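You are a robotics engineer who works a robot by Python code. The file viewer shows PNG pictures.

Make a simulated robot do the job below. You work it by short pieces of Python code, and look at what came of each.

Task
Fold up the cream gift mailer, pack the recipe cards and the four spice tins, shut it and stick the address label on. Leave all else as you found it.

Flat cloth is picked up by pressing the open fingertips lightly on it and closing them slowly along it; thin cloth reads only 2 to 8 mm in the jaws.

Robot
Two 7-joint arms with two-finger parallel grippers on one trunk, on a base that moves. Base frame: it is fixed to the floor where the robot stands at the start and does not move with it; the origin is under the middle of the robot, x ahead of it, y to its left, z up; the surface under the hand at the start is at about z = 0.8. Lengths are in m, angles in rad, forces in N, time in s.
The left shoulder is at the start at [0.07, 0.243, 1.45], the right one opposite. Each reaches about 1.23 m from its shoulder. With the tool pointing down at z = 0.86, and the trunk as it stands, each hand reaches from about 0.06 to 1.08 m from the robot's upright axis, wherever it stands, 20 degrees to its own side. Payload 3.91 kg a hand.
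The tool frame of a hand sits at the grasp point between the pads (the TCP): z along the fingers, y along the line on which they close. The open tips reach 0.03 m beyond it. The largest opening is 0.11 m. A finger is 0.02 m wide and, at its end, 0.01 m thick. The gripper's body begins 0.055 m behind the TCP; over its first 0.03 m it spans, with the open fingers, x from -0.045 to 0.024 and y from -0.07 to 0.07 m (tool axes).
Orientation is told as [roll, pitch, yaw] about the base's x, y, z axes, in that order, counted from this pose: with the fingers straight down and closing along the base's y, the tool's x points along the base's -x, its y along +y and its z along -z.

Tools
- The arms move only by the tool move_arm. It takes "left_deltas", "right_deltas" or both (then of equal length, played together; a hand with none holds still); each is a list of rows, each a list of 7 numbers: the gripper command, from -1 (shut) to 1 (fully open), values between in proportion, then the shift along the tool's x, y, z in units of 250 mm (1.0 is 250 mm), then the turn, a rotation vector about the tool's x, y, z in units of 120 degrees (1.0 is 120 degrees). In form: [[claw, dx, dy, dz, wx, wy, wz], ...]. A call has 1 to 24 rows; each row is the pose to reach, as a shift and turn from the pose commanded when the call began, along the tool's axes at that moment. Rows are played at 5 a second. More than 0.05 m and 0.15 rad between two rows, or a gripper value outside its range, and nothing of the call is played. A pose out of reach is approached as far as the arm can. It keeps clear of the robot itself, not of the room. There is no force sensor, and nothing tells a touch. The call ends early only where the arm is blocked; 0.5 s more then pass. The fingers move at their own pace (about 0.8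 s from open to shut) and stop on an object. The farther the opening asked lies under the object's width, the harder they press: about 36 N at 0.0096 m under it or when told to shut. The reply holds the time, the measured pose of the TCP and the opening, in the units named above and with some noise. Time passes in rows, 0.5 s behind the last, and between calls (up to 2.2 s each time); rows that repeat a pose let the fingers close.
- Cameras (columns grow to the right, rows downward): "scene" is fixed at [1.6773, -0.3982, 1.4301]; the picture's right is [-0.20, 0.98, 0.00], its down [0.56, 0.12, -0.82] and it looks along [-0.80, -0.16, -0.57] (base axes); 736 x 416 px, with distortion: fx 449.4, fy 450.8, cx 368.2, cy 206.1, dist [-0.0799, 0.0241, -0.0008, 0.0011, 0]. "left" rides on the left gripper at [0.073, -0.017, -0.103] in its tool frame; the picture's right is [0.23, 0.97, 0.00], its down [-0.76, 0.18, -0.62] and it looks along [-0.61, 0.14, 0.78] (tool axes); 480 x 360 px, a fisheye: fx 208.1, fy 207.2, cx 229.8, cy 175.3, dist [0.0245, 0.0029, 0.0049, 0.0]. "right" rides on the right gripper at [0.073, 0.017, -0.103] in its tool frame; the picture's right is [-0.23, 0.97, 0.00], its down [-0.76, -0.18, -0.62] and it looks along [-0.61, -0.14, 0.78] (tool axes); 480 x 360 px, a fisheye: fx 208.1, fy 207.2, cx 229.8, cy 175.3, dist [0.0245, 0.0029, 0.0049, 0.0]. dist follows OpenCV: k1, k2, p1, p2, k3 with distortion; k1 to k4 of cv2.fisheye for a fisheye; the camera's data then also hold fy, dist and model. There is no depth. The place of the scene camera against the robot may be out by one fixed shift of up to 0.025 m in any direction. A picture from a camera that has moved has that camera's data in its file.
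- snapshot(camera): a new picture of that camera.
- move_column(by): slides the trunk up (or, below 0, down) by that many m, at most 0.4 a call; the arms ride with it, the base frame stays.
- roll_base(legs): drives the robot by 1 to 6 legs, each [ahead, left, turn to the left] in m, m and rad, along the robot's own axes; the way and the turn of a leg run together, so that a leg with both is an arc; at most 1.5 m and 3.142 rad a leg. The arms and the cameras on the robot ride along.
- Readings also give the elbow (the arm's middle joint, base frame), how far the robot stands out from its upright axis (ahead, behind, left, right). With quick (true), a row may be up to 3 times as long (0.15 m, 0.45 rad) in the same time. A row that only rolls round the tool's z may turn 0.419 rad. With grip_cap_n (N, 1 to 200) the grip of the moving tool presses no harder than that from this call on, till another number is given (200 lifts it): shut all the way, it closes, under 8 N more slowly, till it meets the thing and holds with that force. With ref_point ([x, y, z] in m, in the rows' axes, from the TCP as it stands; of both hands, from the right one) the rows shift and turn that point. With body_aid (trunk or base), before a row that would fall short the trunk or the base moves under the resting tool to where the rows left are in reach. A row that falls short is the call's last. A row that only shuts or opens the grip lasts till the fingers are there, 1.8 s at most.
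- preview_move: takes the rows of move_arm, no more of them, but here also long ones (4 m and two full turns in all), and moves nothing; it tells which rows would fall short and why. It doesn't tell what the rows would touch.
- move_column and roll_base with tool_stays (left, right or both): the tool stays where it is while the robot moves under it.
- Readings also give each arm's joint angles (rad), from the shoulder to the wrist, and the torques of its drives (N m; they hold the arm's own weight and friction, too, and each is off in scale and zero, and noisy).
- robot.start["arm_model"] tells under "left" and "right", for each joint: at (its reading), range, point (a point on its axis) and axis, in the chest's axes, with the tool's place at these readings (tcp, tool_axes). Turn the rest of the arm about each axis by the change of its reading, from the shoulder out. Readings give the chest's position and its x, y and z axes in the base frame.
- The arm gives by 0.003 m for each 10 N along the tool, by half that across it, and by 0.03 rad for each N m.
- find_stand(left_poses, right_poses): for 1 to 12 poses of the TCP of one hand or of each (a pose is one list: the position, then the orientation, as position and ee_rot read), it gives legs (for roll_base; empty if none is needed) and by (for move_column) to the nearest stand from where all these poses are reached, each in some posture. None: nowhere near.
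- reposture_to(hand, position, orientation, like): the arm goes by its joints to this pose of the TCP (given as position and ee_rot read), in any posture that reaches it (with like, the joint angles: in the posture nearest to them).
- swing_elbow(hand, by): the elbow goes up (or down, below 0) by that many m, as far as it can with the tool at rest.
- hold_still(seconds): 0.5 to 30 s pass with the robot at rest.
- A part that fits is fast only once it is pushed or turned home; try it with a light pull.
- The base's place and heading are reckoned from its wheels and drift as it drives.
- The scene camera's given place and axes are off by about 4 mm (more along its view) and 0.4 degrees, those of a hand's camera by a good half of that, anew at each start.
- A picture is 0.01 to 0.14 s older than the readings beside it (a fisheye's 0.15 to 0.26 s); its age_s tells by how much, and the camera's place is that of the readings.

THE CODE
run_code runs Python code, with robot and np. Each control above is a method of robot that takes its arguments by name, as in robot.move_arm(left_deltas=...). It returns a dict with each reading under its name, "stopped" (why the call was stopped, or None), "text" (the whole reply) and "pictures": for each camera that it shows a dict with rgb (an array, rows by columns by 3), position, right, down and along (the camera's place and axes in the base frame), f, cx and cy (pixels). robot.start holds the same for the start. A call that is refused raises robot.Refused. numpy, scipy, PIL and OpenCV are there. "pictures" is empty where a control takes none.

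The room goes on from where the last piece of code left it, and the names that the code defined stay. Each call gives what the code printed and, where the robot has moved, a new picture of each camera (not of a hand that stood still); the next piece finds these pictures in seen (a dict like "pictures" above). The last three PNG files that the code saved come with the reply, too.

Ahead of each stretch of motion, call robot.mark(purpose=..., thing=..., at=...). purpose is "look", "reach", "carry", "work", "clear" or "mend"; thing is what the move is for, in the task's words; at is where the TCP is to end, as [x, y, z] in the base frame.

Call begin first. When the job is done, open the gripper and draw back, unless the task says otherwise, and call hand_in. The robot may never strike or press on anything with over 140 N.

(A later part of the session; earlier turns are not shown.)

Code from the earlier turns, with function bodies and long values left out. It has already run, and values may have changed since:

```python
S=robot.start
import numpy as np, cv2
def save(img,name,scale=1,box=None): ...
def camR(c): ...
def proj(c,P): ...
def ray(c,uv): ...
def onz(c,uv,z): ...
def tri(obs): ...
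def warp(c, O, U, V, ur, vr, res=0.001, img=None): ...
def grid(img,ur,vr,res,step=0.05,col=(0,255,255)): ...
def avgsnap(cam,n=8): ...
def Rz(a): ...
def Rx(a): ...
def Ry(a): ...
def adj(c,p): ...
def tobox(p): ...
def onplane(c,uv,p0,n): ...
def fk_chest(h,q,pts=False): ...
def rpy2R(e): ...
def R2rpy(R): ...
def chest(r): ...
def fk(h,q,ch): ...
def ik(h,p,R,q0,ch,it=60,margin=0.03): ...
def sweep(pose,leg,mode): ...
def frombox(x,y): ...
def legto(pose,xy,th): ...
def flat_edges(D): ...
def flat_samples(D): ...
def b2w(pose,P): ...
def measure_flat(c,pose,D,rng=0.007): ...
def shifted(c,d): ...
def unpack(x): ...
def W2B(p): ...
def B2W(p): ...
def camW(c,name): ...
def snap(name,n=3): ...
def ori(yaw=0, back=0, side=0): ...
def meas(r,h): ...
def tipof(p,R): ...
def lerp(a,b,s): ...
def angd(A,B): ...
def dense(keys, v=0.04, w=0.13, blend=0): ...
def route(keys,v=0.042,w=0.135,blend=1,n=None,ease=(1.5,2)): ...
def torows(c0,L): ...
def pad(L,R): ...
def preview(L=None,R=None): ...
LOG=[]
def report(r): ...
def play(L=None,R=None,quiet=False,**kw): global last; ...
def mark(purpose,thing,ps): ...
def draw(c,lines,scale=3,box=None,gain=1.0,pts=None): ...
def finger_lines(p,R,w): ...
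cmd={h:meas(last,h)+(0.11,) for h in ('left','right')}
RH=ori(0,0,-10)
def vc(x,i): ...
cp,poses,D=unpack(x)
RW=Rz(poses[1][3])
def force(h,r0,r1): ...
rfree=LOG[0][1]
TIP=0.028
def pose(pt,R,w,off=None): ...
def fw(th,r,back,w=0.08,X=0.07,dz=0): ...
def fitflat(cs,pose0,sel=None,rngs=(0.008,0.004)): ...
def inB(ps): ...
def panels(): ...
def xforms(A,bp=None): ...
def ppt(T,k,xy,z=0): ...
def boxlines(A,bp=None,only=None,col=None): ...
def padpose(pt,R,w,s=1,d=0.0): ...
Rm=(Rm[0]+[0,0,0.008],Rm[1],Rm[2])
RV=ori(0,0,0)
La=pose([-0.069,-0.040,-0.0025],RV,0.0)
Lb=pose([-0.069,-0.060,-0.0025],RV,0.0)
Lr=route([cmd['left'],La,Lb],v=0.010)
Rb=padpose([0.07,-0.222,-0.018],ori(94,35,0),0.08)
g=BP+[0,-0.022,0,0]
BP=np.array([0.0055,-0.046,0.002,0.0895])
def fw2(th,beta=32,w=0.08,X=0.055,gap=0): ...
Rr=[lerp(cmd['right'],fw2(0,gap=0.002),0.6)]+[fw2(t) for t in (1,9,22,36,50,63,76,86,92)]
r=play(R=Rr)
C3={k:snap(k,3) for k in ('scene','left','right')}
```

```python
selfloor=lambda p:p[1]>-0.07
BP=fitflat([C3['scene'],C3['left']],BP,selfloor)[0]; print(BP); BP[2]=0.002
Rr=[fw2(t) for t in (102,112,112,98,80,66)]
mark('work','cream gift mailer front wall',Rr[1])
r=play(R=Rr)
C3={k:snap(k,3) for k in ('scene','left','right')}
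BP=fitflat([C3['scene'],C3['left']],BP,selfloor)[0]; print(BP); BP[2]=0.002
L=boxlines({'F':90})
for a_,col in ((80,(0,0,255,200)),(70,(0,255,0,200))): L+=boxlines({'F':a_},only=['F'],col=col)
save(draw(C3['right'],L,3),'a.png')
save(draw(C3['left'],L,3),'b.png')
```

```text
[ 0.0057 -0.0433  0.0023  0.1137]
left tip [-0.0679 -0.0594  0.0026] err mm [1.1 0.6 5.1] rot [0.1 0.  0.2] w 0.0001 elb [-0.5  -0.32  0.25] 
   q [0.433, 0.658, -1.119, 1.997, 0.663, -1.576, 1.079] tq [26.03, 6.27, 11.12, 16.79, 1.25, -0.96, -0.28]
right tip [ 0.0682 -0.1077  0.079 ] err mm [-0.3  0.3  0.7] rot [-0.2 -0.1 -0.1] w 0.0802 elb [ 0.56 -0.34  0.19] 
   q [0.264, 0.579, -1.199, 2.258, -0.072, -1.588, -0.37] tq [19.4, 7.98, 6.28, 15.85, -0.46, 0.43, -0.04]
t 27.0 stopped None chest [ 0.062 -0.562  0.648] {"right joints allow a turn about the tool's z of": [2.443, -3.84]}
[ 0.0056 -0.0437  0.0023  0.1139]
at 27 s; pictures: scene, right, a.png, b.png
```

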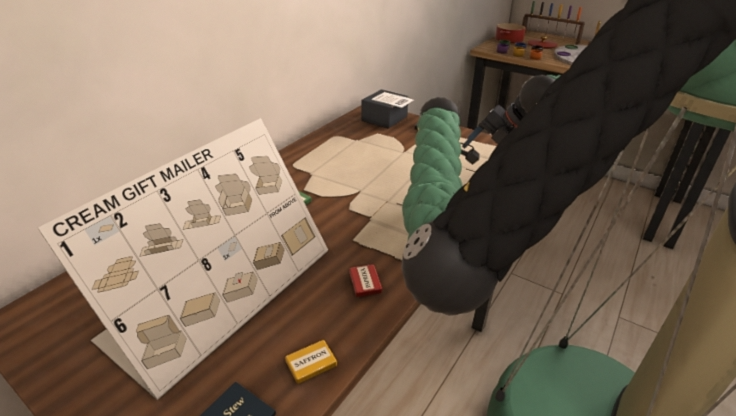

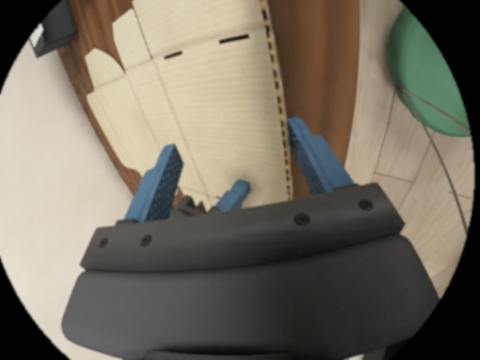

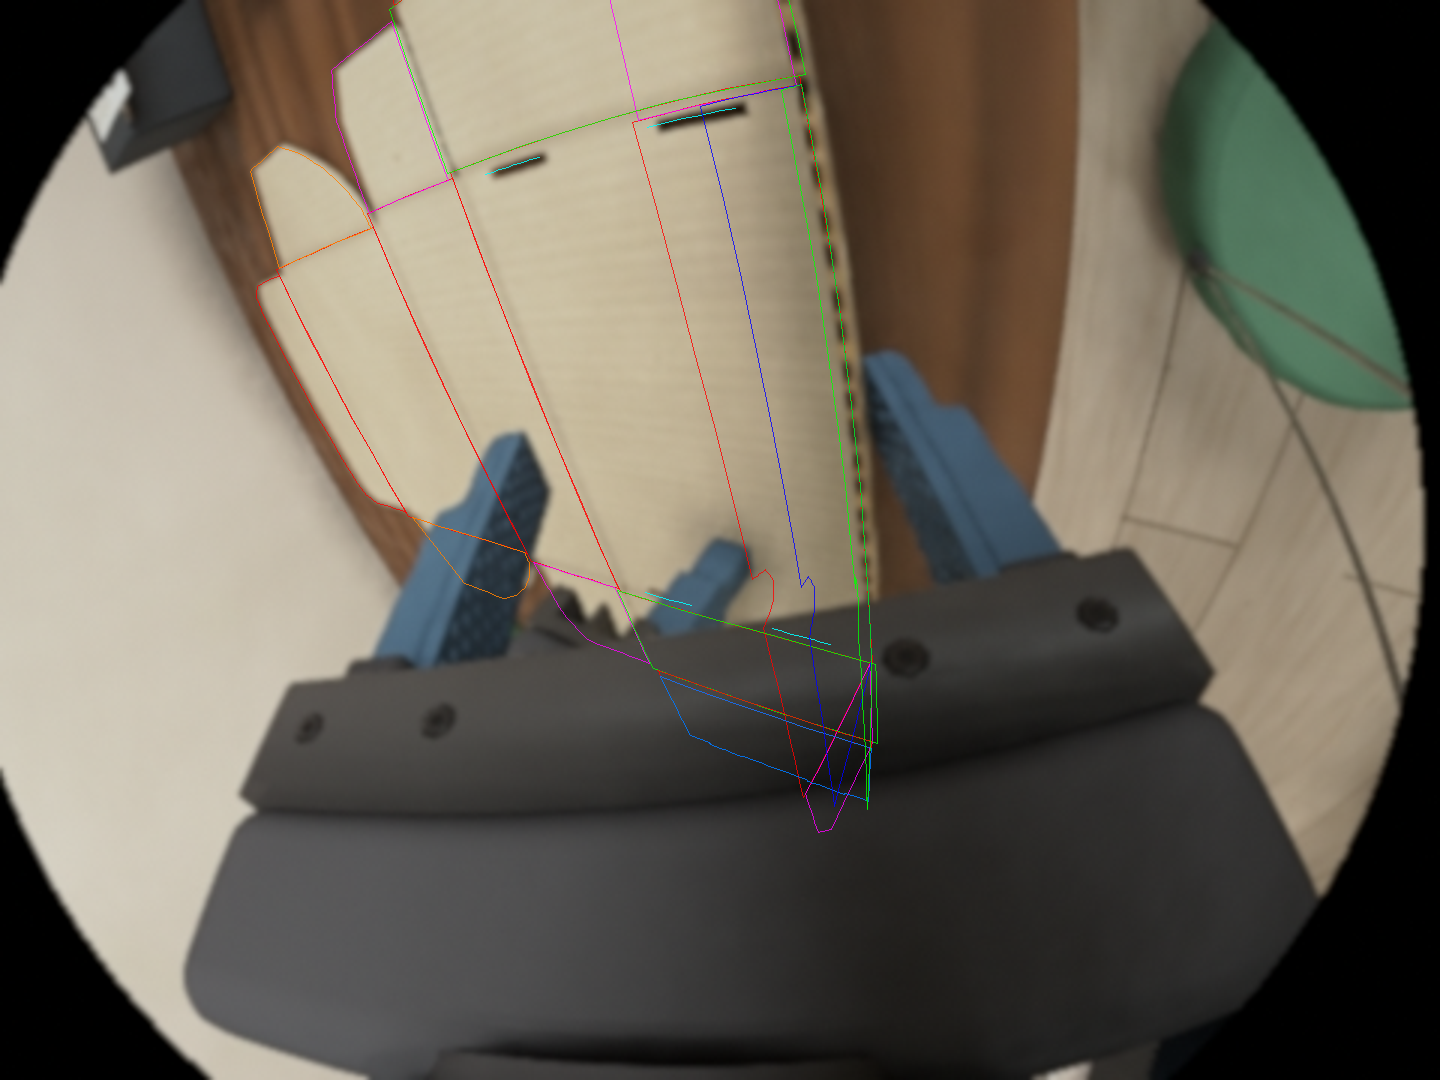

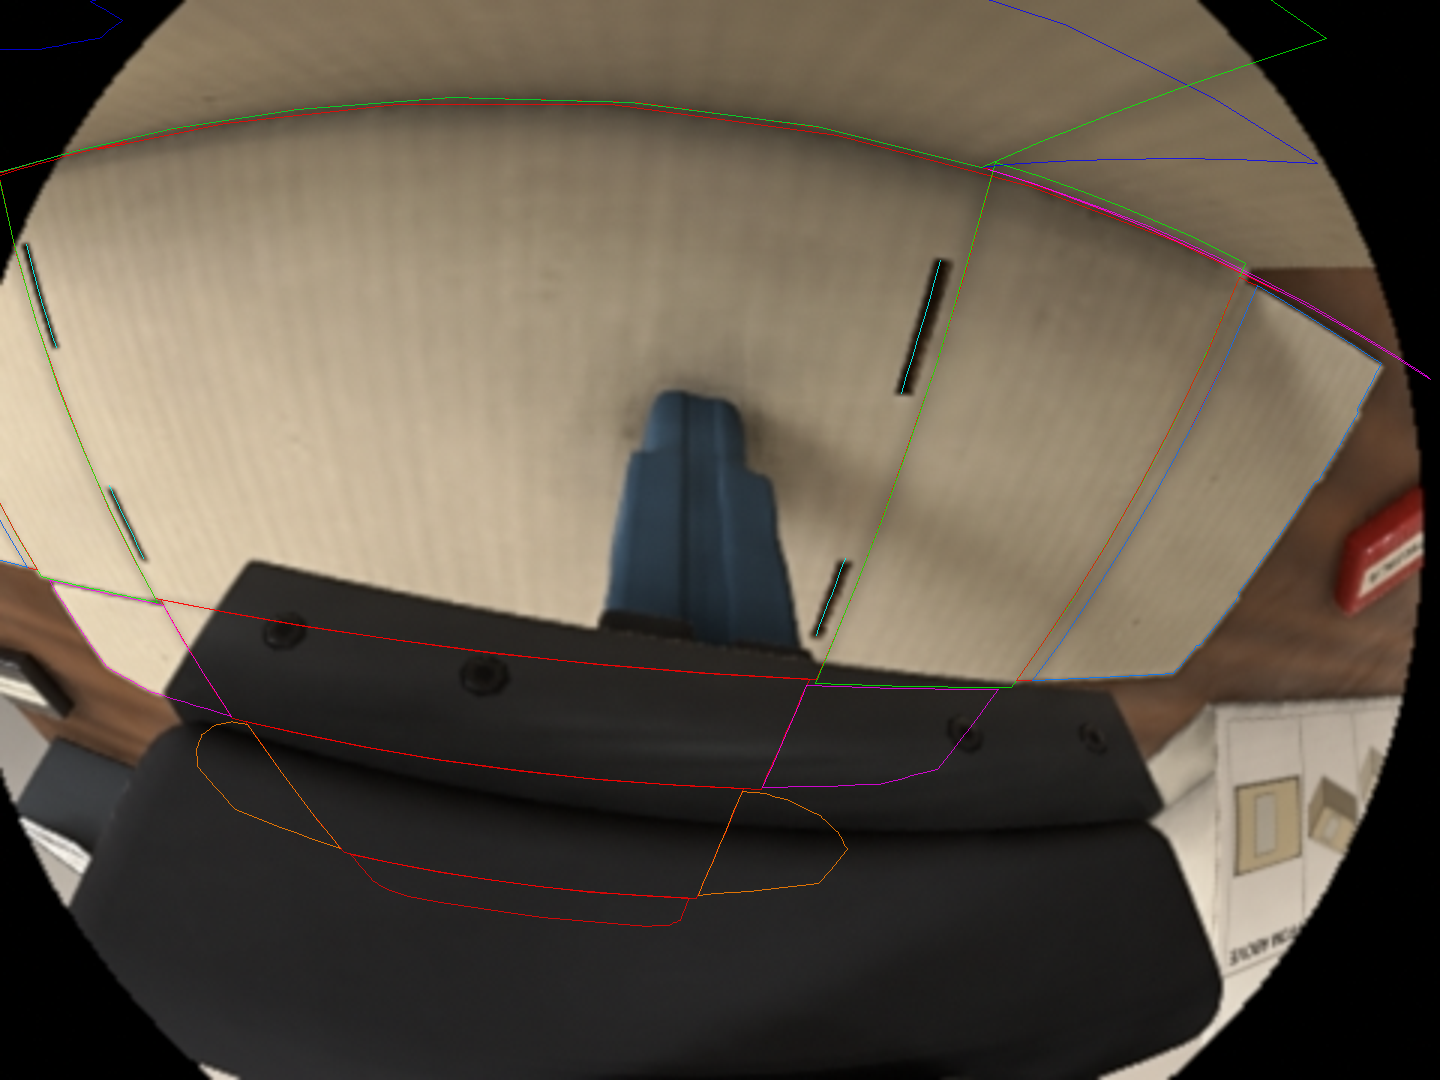

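```python
Rr=[fw2(t) for t in (54,40,28)]
mark('clear','cream gift mailer front wall',Rr[-1])
r=play(R=Rr)
C3={k:snap(k,3) for k in ('scene','left','right')}
L=boxlines({'F':60})
for a_,col in ((50,(0,0,255,200)),(40,(0,255,0,200)),(30,(255,255,0,200))): L+=boxlines({'F':a_},only=['F'],col=col)
save(draw(C3['right'],L,3),'a.png')
```

```text
left tip [-0.0679 -0.0594  0.0026] err mm [1.1 0.6 5.1] rot [0.  0.  0.2] w 0.0001 elb [-0.5  -0.32  0.25] 
   q [0.433, 0.658, -1.119, 1.997, 0.665, -1.576, 1.079] tq [25.84, 6.64, 11.19, 17.13, 1.17, -0.9, -0.23]
right tip [ 0.0704 -0.1446  0.0434] err mm [-2.1 -0.9  0.1] rot [-0.1 -0.1 -0.2] w 0.0801 elb [ 0.57 -0.37  0.2 ] 
   q [0.213, 0.599, -1.253, 2.243, -0.15, -1.543, -0.323] tq [16.24, 8.91, 5.4, 16.34, -0.37, 0.39, 0.0]
t 28.1 stopped None chest [ 0.062 -0.562  0.647] {"right joints allow a turn about the tool's z of": [2.618, -3.84]}
at 28 s; pictures: scene, right, a.png
```

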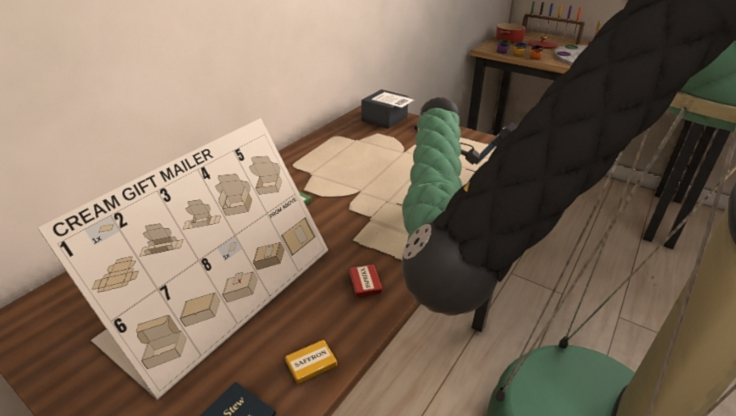

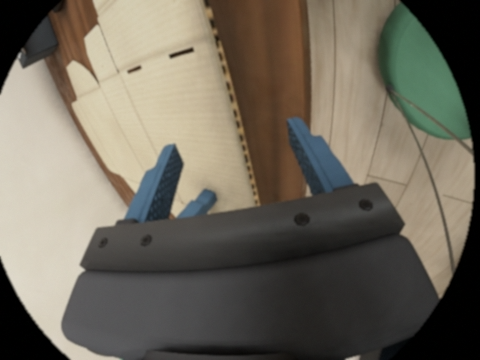

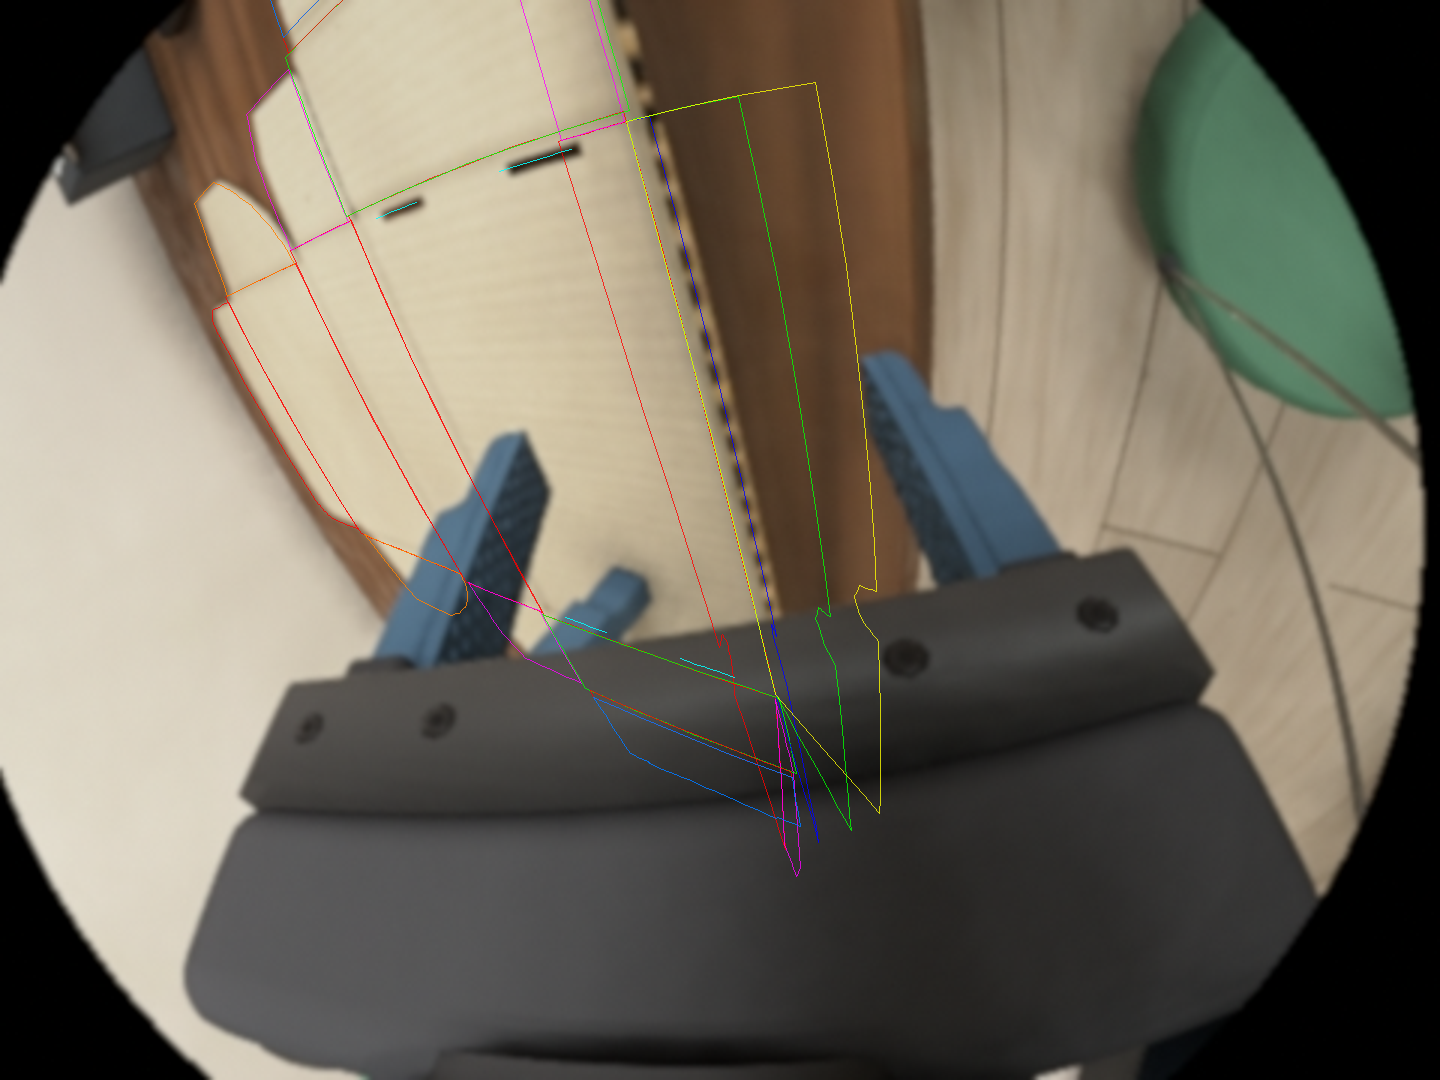

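```python
def Bp(p): return b2w([BP[0],BP[1],0,BP[3]],np.array(p,float))
La=(cmd['left'][0]+[0,0.002,0.012],cmd['left'][1],0.0)
Lb=pose(Bp([-0.07,0.028,0.010]),RV,0.0); Lc=pose(Bp([-0.07,0.03,-0.0025]),RV,0.0)
Lr=[La,lerp(La,Lb,0.6),Lb,Lc]
Rr=[fw2(t,beta=b) for t,b in ((34,32),(42,32),(50,32),(60,32),(78,32),(98,30),(118,28),(138,26),(156,24),(168,22))]
def fw3(th,beta,r=0.062,w=0.08,X=0.055,t0=0.004):
    t=np.radians(th); h=np.array([X,-0.0813,0.002]); e=np.array([0,-np.cos(t),np.sin(t)]); n=np.array([0,-np.sin(t),-np.cos(t)])
    return inB(padpose(h+r*e+t0*n,ori(90,beta,0),w))
Rr=Rr[:6]+[fw3(t,b) for t,b in ((120,28),(140,26),(158,24),(171,22),(174,22),(174,22))]
mark('work','cream gift mailer front wall',Rr[-1])
r=play(Lr,Rr)
C4={k:snap(k,2) for k in ('left','right')}
print(force('right',rfree,r))
save(np.hstack([draw(C4[k],boxlines({'F':174}),1.6) for k in C4]),'b.png')
Rr=[fw3(t,b) for t,b in ((165,22),(145,24),(122,27),(100,30),(80,32),(64,32))]
mark('clear','cream gift mailer front wall',Rr[-1])
r=play(R=Rr)
C3={k:snap(k,3) for k in ('scene','left','right')}
BP=fitflat([C3['scene'],C3['left']],BP,selfloor)[0]; print(BP); BP[2]=0.002
L=boxlines({'F':90})
for a_,col in ((80,(0,0,255,200)),(70,(0,255,0,200)),(100,(255,255,0,200))): L+=boxlines({'F':a_},only=['F'],col=col)
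save(draw(C3['right'],L,3),'a.png')
```

```text
left tip [-0.0663 -0.0218  0.0028] err mm [1.  0.  5.3] rot [-0.  -0.1 -0. ] w 0.0001 elb [-0.48 -0.3   0.25] 
   q [0.469, 0.628, -1.098, 1.929, 0.695, -1.576, 1.031] tq [33.63, 6.63, 15.14, 17.47, 0.28, -0.68, -0.25]
right tip [ 0.0555 -0.0203  0.0401] err mm [-2.5 -1.  12.1] rot [-1.6 -0.1  0.4] w 0.0789 elb [ 0.53 -0.29  0.2 ] 
   q [0.372, 0.51, -1.098, 2.047, 0.246, -1.564, -0.485] tq [14.38, 12.1, 1.48, 2.57, 0.42, 0.12, 0.11]
t 31.0 stopped None chest [ 0.061 -0.564  0.648] {"left joints allow a turn about the tool's z of": [4.712, -2.793], "right joints allow a turn about the tool's z of": [2.443, -2.618]}
[ 0.7 -7.9 24.2]
left tip [-0.0663 -0.0218  0.0028] err mm [1.  0.  5.3] rot [-0.  -0.1 -0. ] w 0.0001 elb [-0.48 -0.3   0.25] 
   q [0.468, 0.63, -1.098, 1.932, 0.693, -1.578, 1.033] tq [34.36, 5.54, 15.41, 18.36, 0.45, -0.71, -0.23]
right tip [ 0.0687 -0.1133  0.0778] err mm [-0.3  0.  -0.5] rot [ 0.1 -0.   0. ] w 0.0799 elb [ 0.57 -0.34  0.2 ] 
   q [0.264, 0.588, -1.215, 2.267, -0.082, -1.585, -0.361] tq [18.67, 9.13, 6.17, 15.26, -0.32, 0.27, -0.03]
t 32.8 stopped None chest [ 0.062 -0.561  0.647] {"right joints allow a turn about the tool's z of": [2.618, -3.84]}
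[ 0.0046 -0.0372  0.0022  0.13  ]
at 33 s; pictures: scene, right, left, b.png, a.png
```

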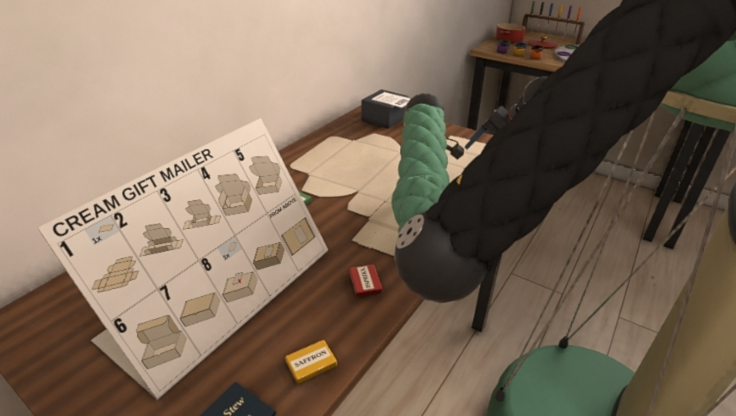

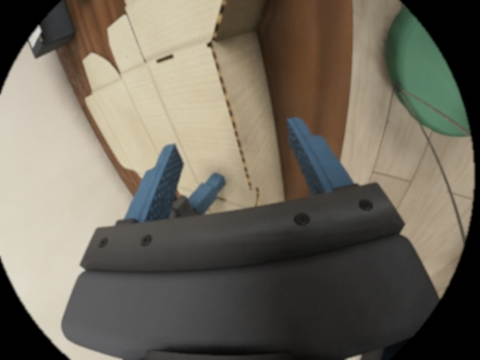

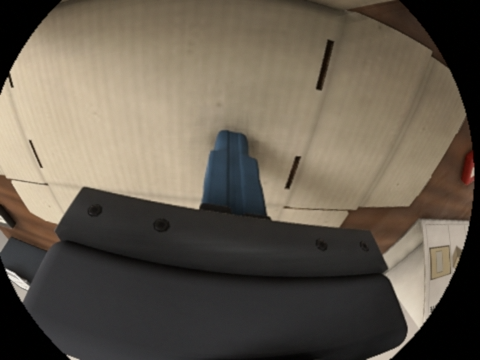

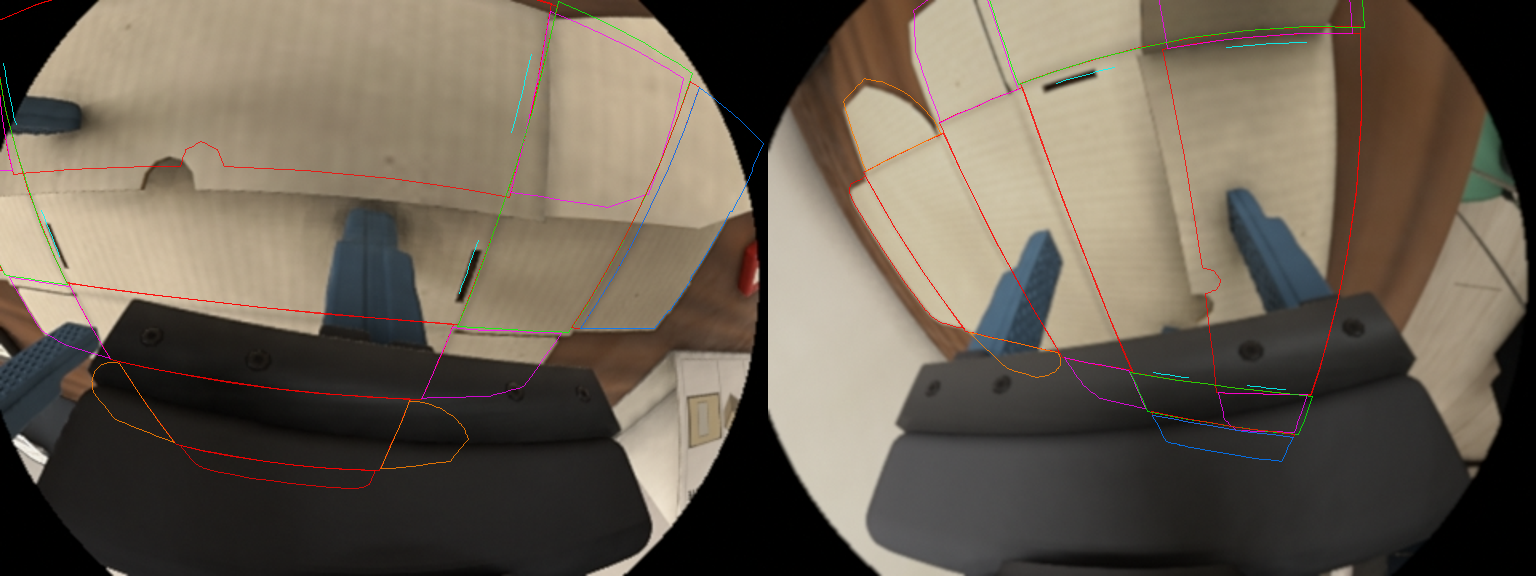

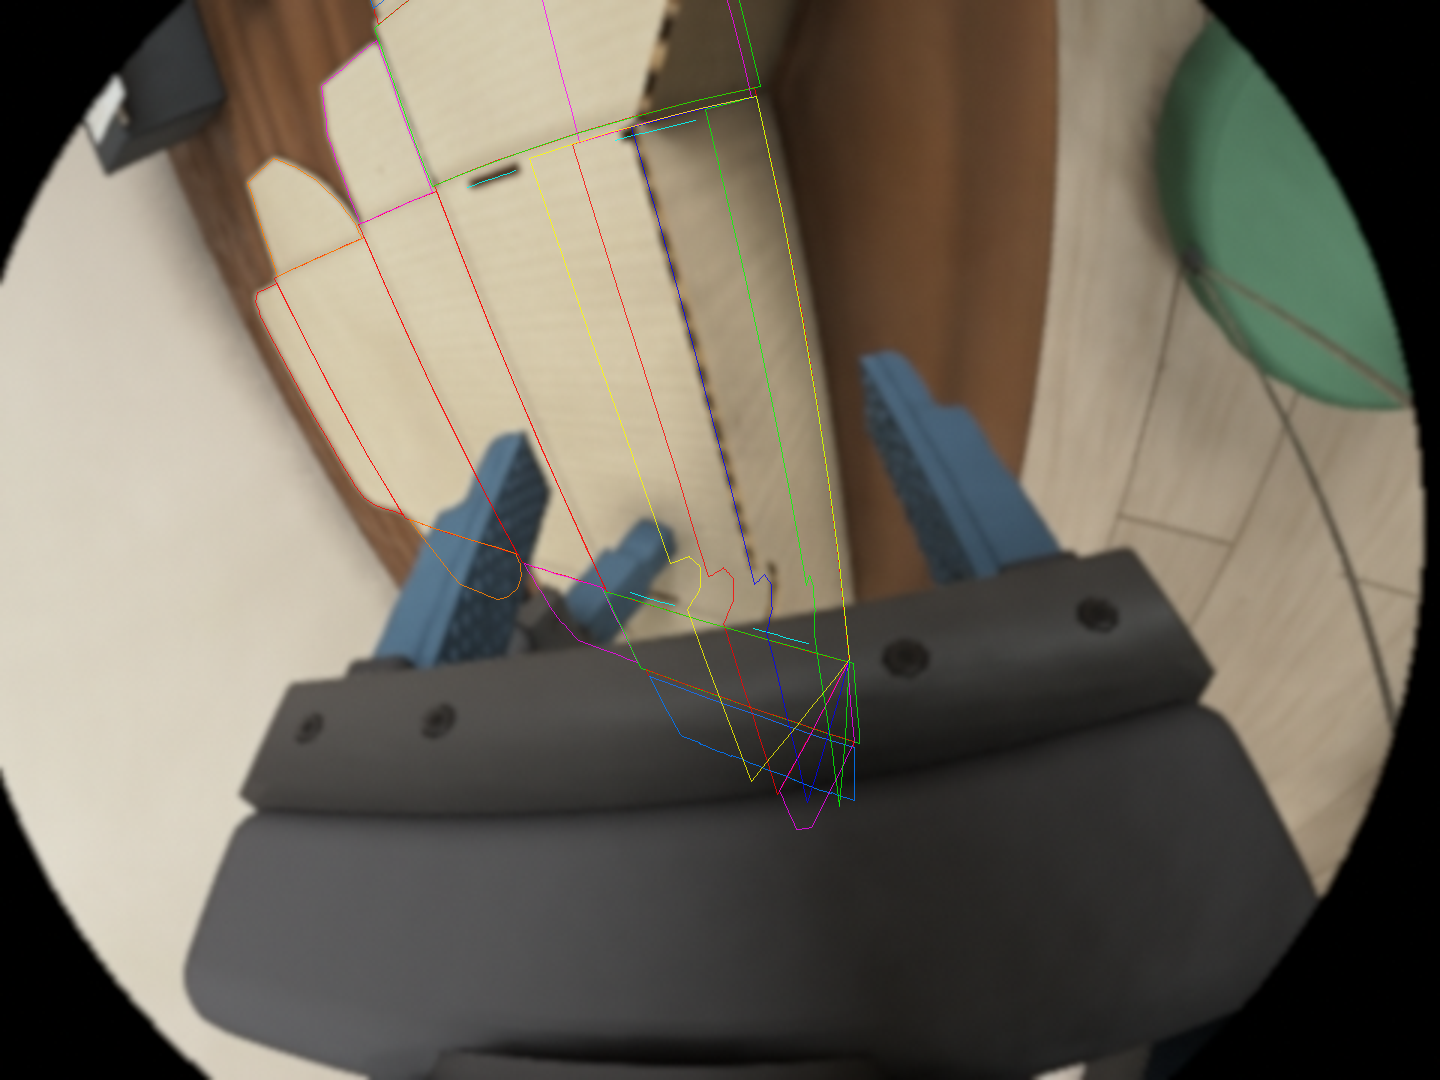

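```python
def gfeat(h,r):
    ch=chest(r); p,R,P,A=fk(h,r[h+'_joint angles'],ch); g=np.array([0,0,9.81])
    pts=[(P[3],3),(P[5],5),(p-0.1*R[:,2],7)]
    F=[]
    for c,n in pts:
        f=np.zeros(7); f[:n]=(np.cross(A,c-P)@g)[:n]; F.append(f)
    return np.array(F).T,np.cross(A,p+TIP*R[:,2]-P)
for i,(c,r_) in enumerate(LOG): print(i,r_['clock'],tipof(*meas(r_,'right')).round(3),r_['right_joint torques'])
free=[S,LOG[0][1],LOG[1][1],LOG[3][1],LOG[6][1],LOG[7][1],LOG[8][1],LOG[11][1],LOG[13][1]]
A_=np.vstack([np.c_[gfeat('right',r_)[0],np.eye(7)] for r_ in free]); b_=np.concatenate([r_['right_joint torques'] for r_ in free])
wt=np.array([1,1,1,1.3,3,3,3.]); Wt=np.tile(wt,len(free))
GM={'right':np.linalg.lstsq(A_*Wt[:,None],b_*Wt,rcond=None)[0]}; print(GM); print((A_@GM['right']-b_).reshape(-1,7).round(1))
def force2(h,r):
    F,J=gfeat(h,r); d=np.array(r[h+'_joint torques'])-np.c_[F,np.eye(7)]@GM[h]
    return (np.linalg.lstsq(J*wt[:,None],-d*wt,rcond=None)[0]@RW).round(1)
for i,(c,r_) in enumerate(LOG): print(i,force2('right',r_))
A={'F':79,'eFr':-20,'eFl':-20}
save(draw(C3['right'],boxlines(A),3,(100,0,400,200)),'a.png')
save(draw(C3['left'],boxlines(A),3,(200,0,480,200)),'b.png')
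```

```text
0 11.1 [ 0.069 -0.13   0.04 ] [19.96, 6.0, 6.14, 15.0, -0.05, 0.2, 0.04]
1 12.5 [ 0.07  -0.129  0.004] [20.16, 6.45, 6.79, 15.67, 0.14, 0.27, 0.05]
2 13.1 [ 0.069 -0.127  0.002] [18.42, 6.22, 5.32, 13.83, 0.13, 0.19, 0.02]
3 15.9 [ 0.068 -0.041  0.071] [24.82, 5.6, 7.64, 14.88, -0.22, 0.2, 0.08]
4 17.4 [ 0.05  -0.125  0.002] [20.98, 4.75, 5.99, 13.15, -0.43, 0.52, -0.02]
5 18.2 [ 0.05  -0.116  0.002] [25.06, 4.94, 8.98, 14.33, -0.85, 0.79, -0.02]
6 19.6 [ 0.048 -0.098  0.05 ] [21.88, 4.67, 6.57, 14.88, -0.07, 0.35, 0.05]
7 21.5 [ 0.069 -0.197  0.04 ] [9.86, 8.13, 2.8, 17.05, -0.53, 0.23, -0.07]
8 22.9 [ 0.066 -0.19   0.006] [11.56, 8.16, 3.73, 16.64, -0.43, 0.41, -0.01]
9 25.3 [ 0.064 -0.087  0.085] [21.99, 8.19, 8.44, 13.21, -1.17, 0.54, -0.08]
10 27.0 [ 0.068 -0.108  0.079] [19.4, 7.98, 6.28, 15.85, -0.46, 0.43, -0.04]
11 28.1 [ 0.07  -0.145  0.043] [16.24, 8.91, 5.4, 16.34, -0.37, 0.39, 0.0]
12 31.0 [ 0.056 -0.02   0.04 ] [14.38, 12.1, 1.48, 2.57, 0.42, 0.12, 0.11]
13 32.8 [ 0.069 -0.113  0.078] [18.67, 9.13, 6.17, 15.26, -0.32, 0.27, -0.03]
{'right': array([ 5.9678,  2.3974,  1.0234,  0.7626,  0.0553, -1.5707,  0.4433,  0.0744,  0.2004,  0.0111])}
[[-0.1  0.  -0.3 -0.1  0.   0.   0. ]
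 [ 0.3  0.2  0.3  0.3  0.1  0.  -0. ]
 [-0.3 -0.2 -0.4 -0.1 -0.1 -0.  -0. ]
 [ 0.   0.3  0.4 -0.3  0.1  0.1 -0.1]
 [ 0.5 -0.2  0.3  0.2  0.  -0.1 -0. ]
 [ 0.5  0.2  0.1 -0.2  0.   0.1  0.1]
 [ 0.2 -0.2 -0.2  0.1 -0.  -0.1  0. ]
 [-0.6  0.3 -0.2 -0.2 -0.  -0.   0. ]
 [-0.6 -0.4 -0.   0.3 -0.1  0.1  0. ]]
0 [ 0.2 -0.   0.7]
1 [-0.1 -0.1 -0.4]
2 [0.6 0.3 4. ]
3 [-0.1  0.4 -0.5]
4 [ 1.  -2.6  5. ]
5 [ 0.4 -5.6  1.1]
6 [ 0.3 -0.   0.9]
7 [-0.2  0.7 -0.6]
8 [ 0.1 -0.2  0.3]
9 [ 0.5 -5.3  2.2]
10 [ 0.4 -0.4 -0.8]
11 [ 0.2 -0.2 -0.4]
12 [ 0.9 -3.8 26.8]
13 [-0.3 -0.4  0.3]
at 33 s; pictures: a.png, b.png
```

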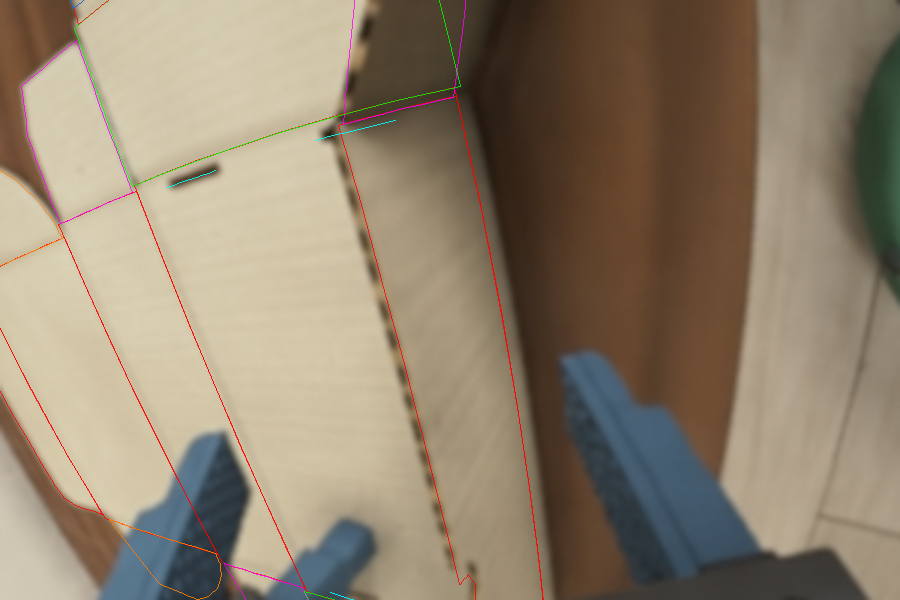

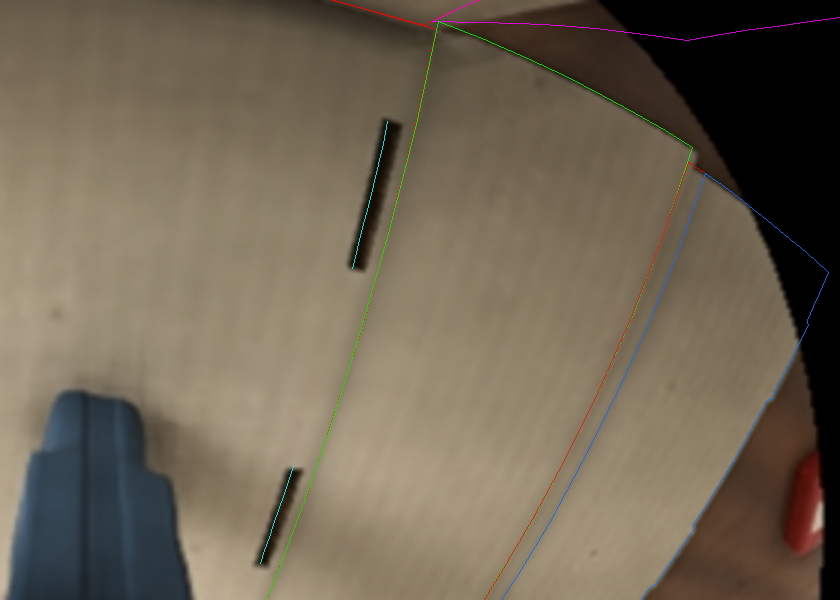

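```python
L=boxlines({'F':162},only=['F'])
for a_,col in ((0,(255,0,255,200)),(-20,(0,0,255,200)),(-40,(0,255,0,200)),(-60,(255,255,0,200))): L+=boxlines({'F':162,'eFl':a_,'eFr':a_},only=['eFl','eFr'],col=col)
save(np.hstack([draw(C4['left'],L,3,(200,0,480,220)),draw(C4['right'],L,3,(150,0,400,220))]),'a.png')
L=boxlines({'F':80},only=['F'])
for a_,col in ((-20,(0,0,255,200)),(-30,(255,0,255,200)),(-40,(0,255,0,200))): L+=boxlines({'F':80,'eFl':a_,'eFr':a_},only=['eFl','eFr'],col=col)
save(np.hstack([draw(C3['left'],L,5,(300,0,460,100)),draw(C3['right'],L,5,(170,0,330,100))]),'b.png')
```

```text
at 33 s; pictures: a.png, b.png
```

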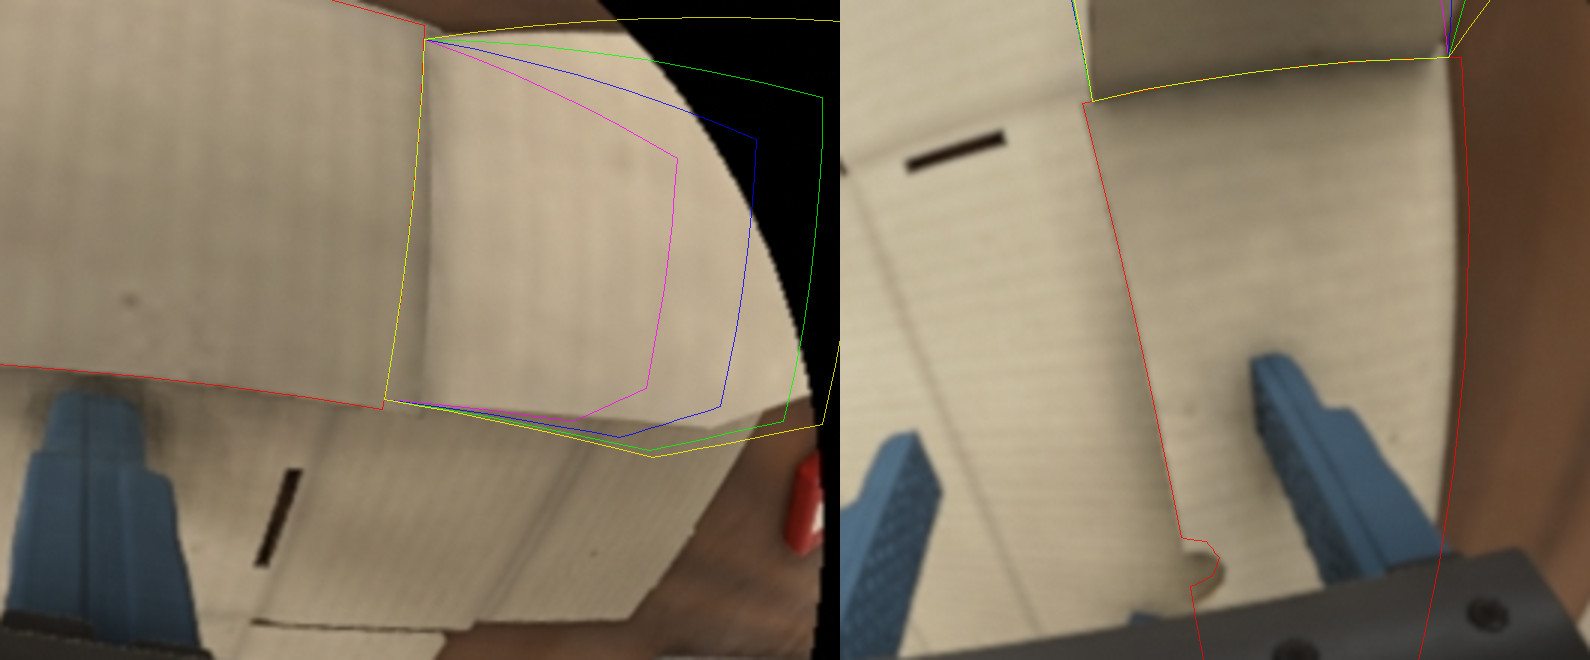

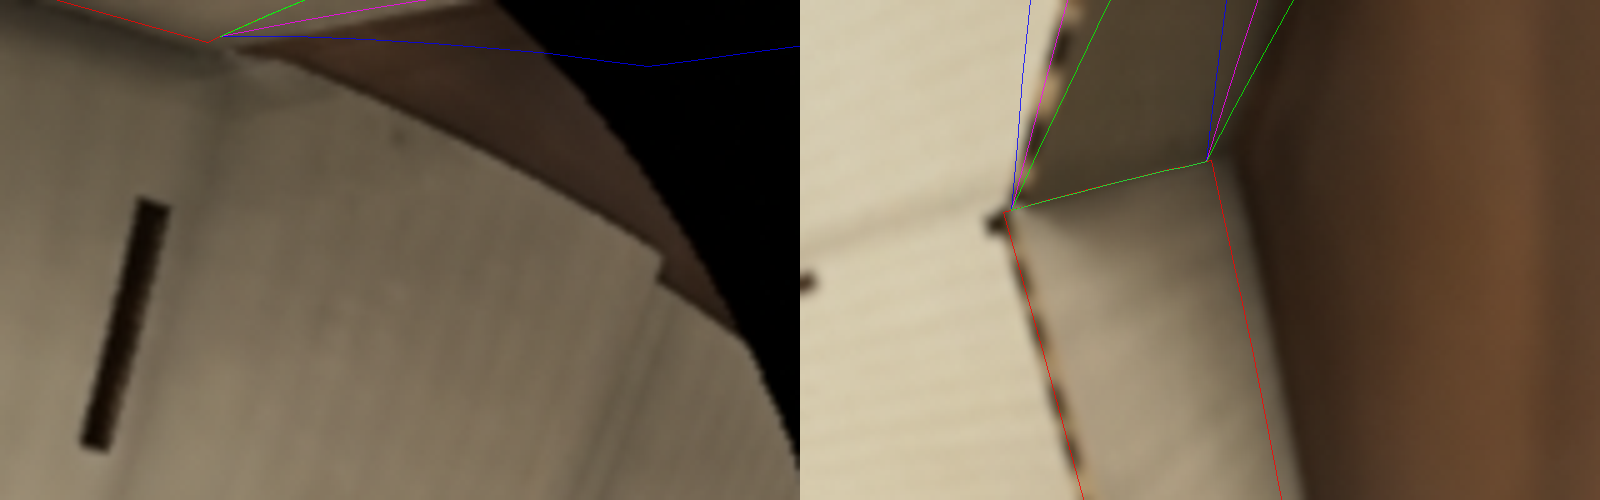

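```python
def ear_pose(side,phi,wall,w,r=0.052,u=0.040,lift=0,back=None):
    # front ear, swept by the far finger; jaws close along the wall's normal
    t=np.radians(wall); eu=np.array([0,-np.cos(t),np.sin(t)]); en=np.array([0,np.sin(t),np.cos(t)]); ex=np.array([side,0,0.])
    f=np.radians(phi); d=np.cos(f)*ex+np.sin(f)*en; m=np.sin(f)*ex-np.cos(f)*en
    s=0.01*abs(np.sin(f))+0.006*abs(np.cos(f))+0.0025
    c=np.array([side*D['wx'],-D['fy'],0.002])+r*d+s*m+(u+lift)*eu
    R=ori(90*side,90-wall if back is None else back,0)
    return inB(pose(c-(w/2+0.008)*en,R,w))
wl=82
k0=ear_pose(1,-48,wl,0.075,lift=0.055); k1=ear_pose(1,-48,wl,0.075)
up=(cmd['right'][0]+[0.02,-0.012,0.012],cmd['right'][1],0.078)
sweep_=[ear_pose(1,p,wl,0.075) for p in np.arange(-40,136,5.)]
e=sweep_[-1]
t=np.radians(wl); sq=inB(pose(np.array([0.078,-D['fy'],0.002])+0.04*np.array([0,-np.cos(t),np.sin(t)])+0.002*np.array([0,np.sin(t),np.cos(t)]),ori(90,90-wl,0),0.012))
Rr=route([cmd['right'],up,k0,k1],v=0.04,blend=0.7,ease=(1.5,0.5))+route([k1]+sweep_,v=0.022,blend=0,ease=(0.1,1))+[lerp(e,sq,s) for s in (0.35,0.7,1,1)]
print(len(Rr),(e[0]-sq[0]).round(4)); preview(R=Rr)
mark('work','cream gift mailer ear',sq)
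r=play(R=Rr); print(force2('right',r))
C4={k:snap(k,2) for k in ('left','right')}
save(np.hstack([draw(C4[k],boxlines({'F':82,'eFr':168,'eFl':-30}),1.6) for k in C4]),'b.png')
```

```text
20 [ 0.0201  0.0017 -0.0001]
every row is in reach
left tip [-0.0665 -0.0221  0.0029] err mm [ 0.9 -0.3  5.4] rot [-0.1 -0.1 -0. ] w 0.0001 elb [-0.48 -0.3   0.25] 
   q [0.468, 0.63, -1.098, 1.934, 0.693, -1.58, 1.035] tq [34.28, 4.84, 15.35, 17.68, 0.37, -0.39, -0.25]
right tip [ 0.0922 -0.1119  0.0427] err mm [-0.9 -0.6  0.8] rot [-0.2 -0.3  0. ] w 0.0123 elb [ 0.56 -0.31  0.21] 
   q [0.325, 0.586, -1.11, 2.164, 0.422, -1.686, -0.447] tq [21.26, 7.05, 5.74, 14.97, 0.5, 0.35, -0.03]
t 36.9 stopped None chest [ 0.063 -0.563  0.646] {"right joints allow a turn about the tool's z of": [2.793, -3.665]}
[2.3 2.1 1.1]
at 37 s; pictures: scene, right, b.png
```

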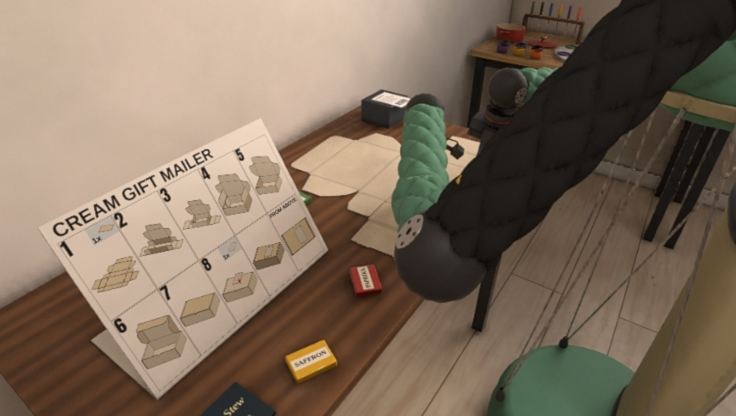

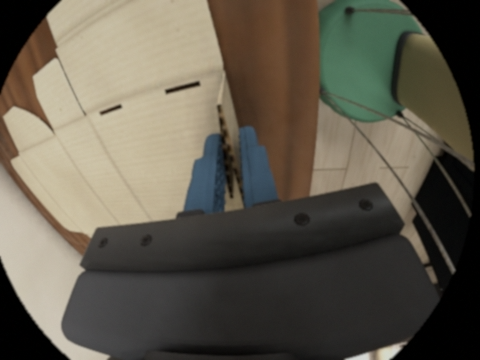

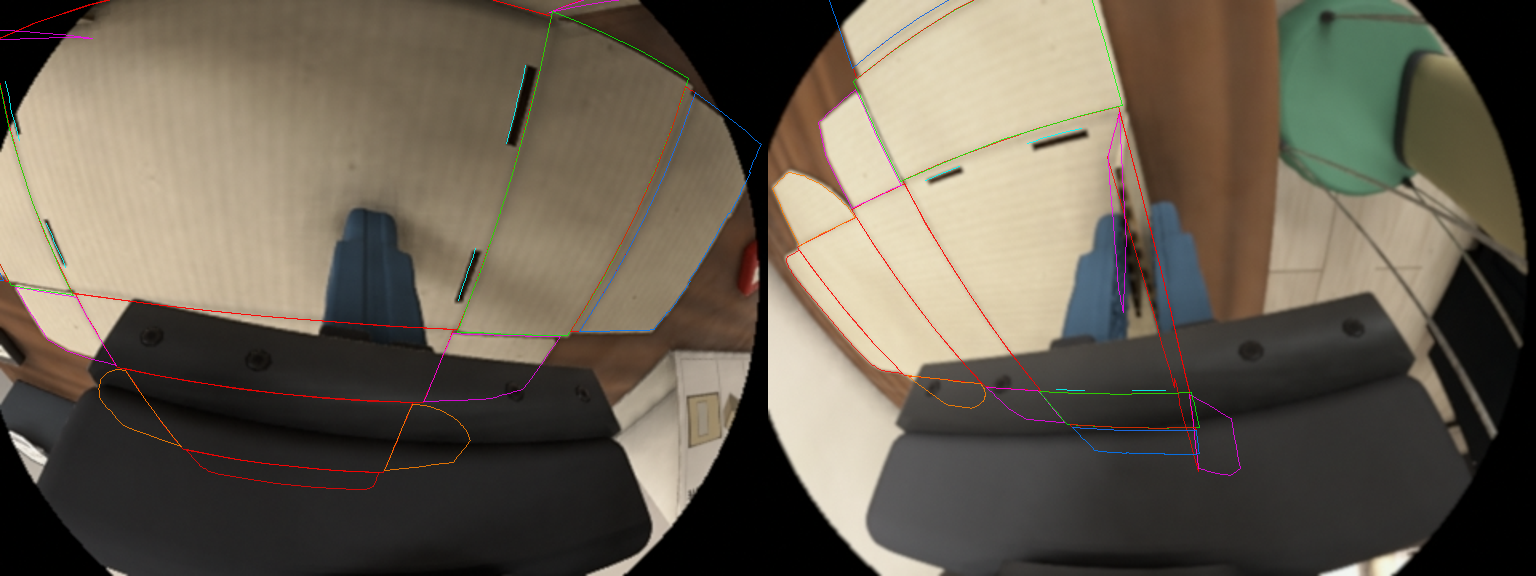

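```python
def rigid(ps,Ta,Tb):
    # Ta,Tb: (R,t) body frames before and after
    Q=Tb[0]@Ta[0].T; return (Q@(ps[0]-Ta[1])+Tb[1],Q@ps[1],ps[2])
def bframe(bp,roll=0,pivot=0.295,lift=0):
    Q=Ry(np.radians(roll)); pv=np.array([pivot,0,0.]); R=Rz(bp[3])
    return (R@Q, R@(pv-Q@pv)+np.array([bp[0],bp[1],lift]))
BP=fitflat([snap('scene',2),C4['left'],C4['right']],BP,selfloor)[0]; print(BP); BP[2]=0.002
g0=(cmd['right'][0]+Rz(BP[3])@np.array([0,-0.002,0]),cmd['right'][1],0.0)
BP2=np.array([0.03,-0.07,0.002,0.0])
g1=rigid(g0,bframe(BP),bframe(BP+(BP2-BP)*0.25,2.5,lift=0.002)); g2=rigid(g0,bframe(BP),bframe(BP2,5.5,lift=0.002))
RE=ori(0,0,-35)
l0=cmd['left']; l1=(l0[0]+[0,0.003,0.05],l0[1],0.01)
l3=padpose([-0.186,0.048,0.018],RE,0.08); l2=(l3[0]+[0,-0.005,0.065],ori(0,0,-28),0.08)
Lr=route([l0,l1,l2,l3],v=0.028,blend=1.2)
Rr=[g0]*4+route([g0,g1,g2],n=len(Lr)-4,blend=1)
print(len(Lr)); preview(Lr,Rr)
mark('carry','cream gift mailer',g2)
r=play(Lr,Rr); print(force2('right',r))
C3={k:snap(k,3) for k in ('scene','left','right')}
T2=bframe(BP2,5.5,lift=0.002); bp=np.r_[T2[1]+[0,0,0.002],0]
A={'F':82,'eFr':178,'eFl':-30,'ry':5.5}
save(np.hstack([draw(C3[k],boxlines(A,bp),1.6) for k in ('left','right')]),'b.png')
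```

```text
[ 0.003  -0.0393  0.0028  0.1168]
10
every row is in reach
left tip [-0.1535  0.0484  0.0416] err mm [-2.   0.4 -0.5] rot [-0.1 -0.1  0. ] w 0.0805 elb [-0.56 -0.37  0.29] 
   q [0.354, 0.801, -0.784, 1.808, 1.326, -1.147, 0.529] tq [37.55, 14.07, 19.86, 21.01, 0.79, -0.47, -0.16]
right tip [ 0.1156 -0.1538  0.0655] err mm [-0.4  0.2  1.3] rot [-0.1 -0.1  0.1] w 0.0095 elb [ 0.6  -0.36  0.22] 
   q [0.225, 0.665, -1.052, 2.292, 0.417, -1.63, -0.328] tq [18.74, 10.81, 7.06, 15.17, 0.13, 0.37, 0.03]
t 39.5 stopped None chest [ 0.06  -0.561  0.647] {"left joints allow a turn about the tool's z of": [3.491, -2.967], "right joints allow a turn about the tool's z of": [2.793, -3.84]}
[ 1.6 -0.2 -0.4]
at 39 s; pictures: scene, right, left, b.png
```

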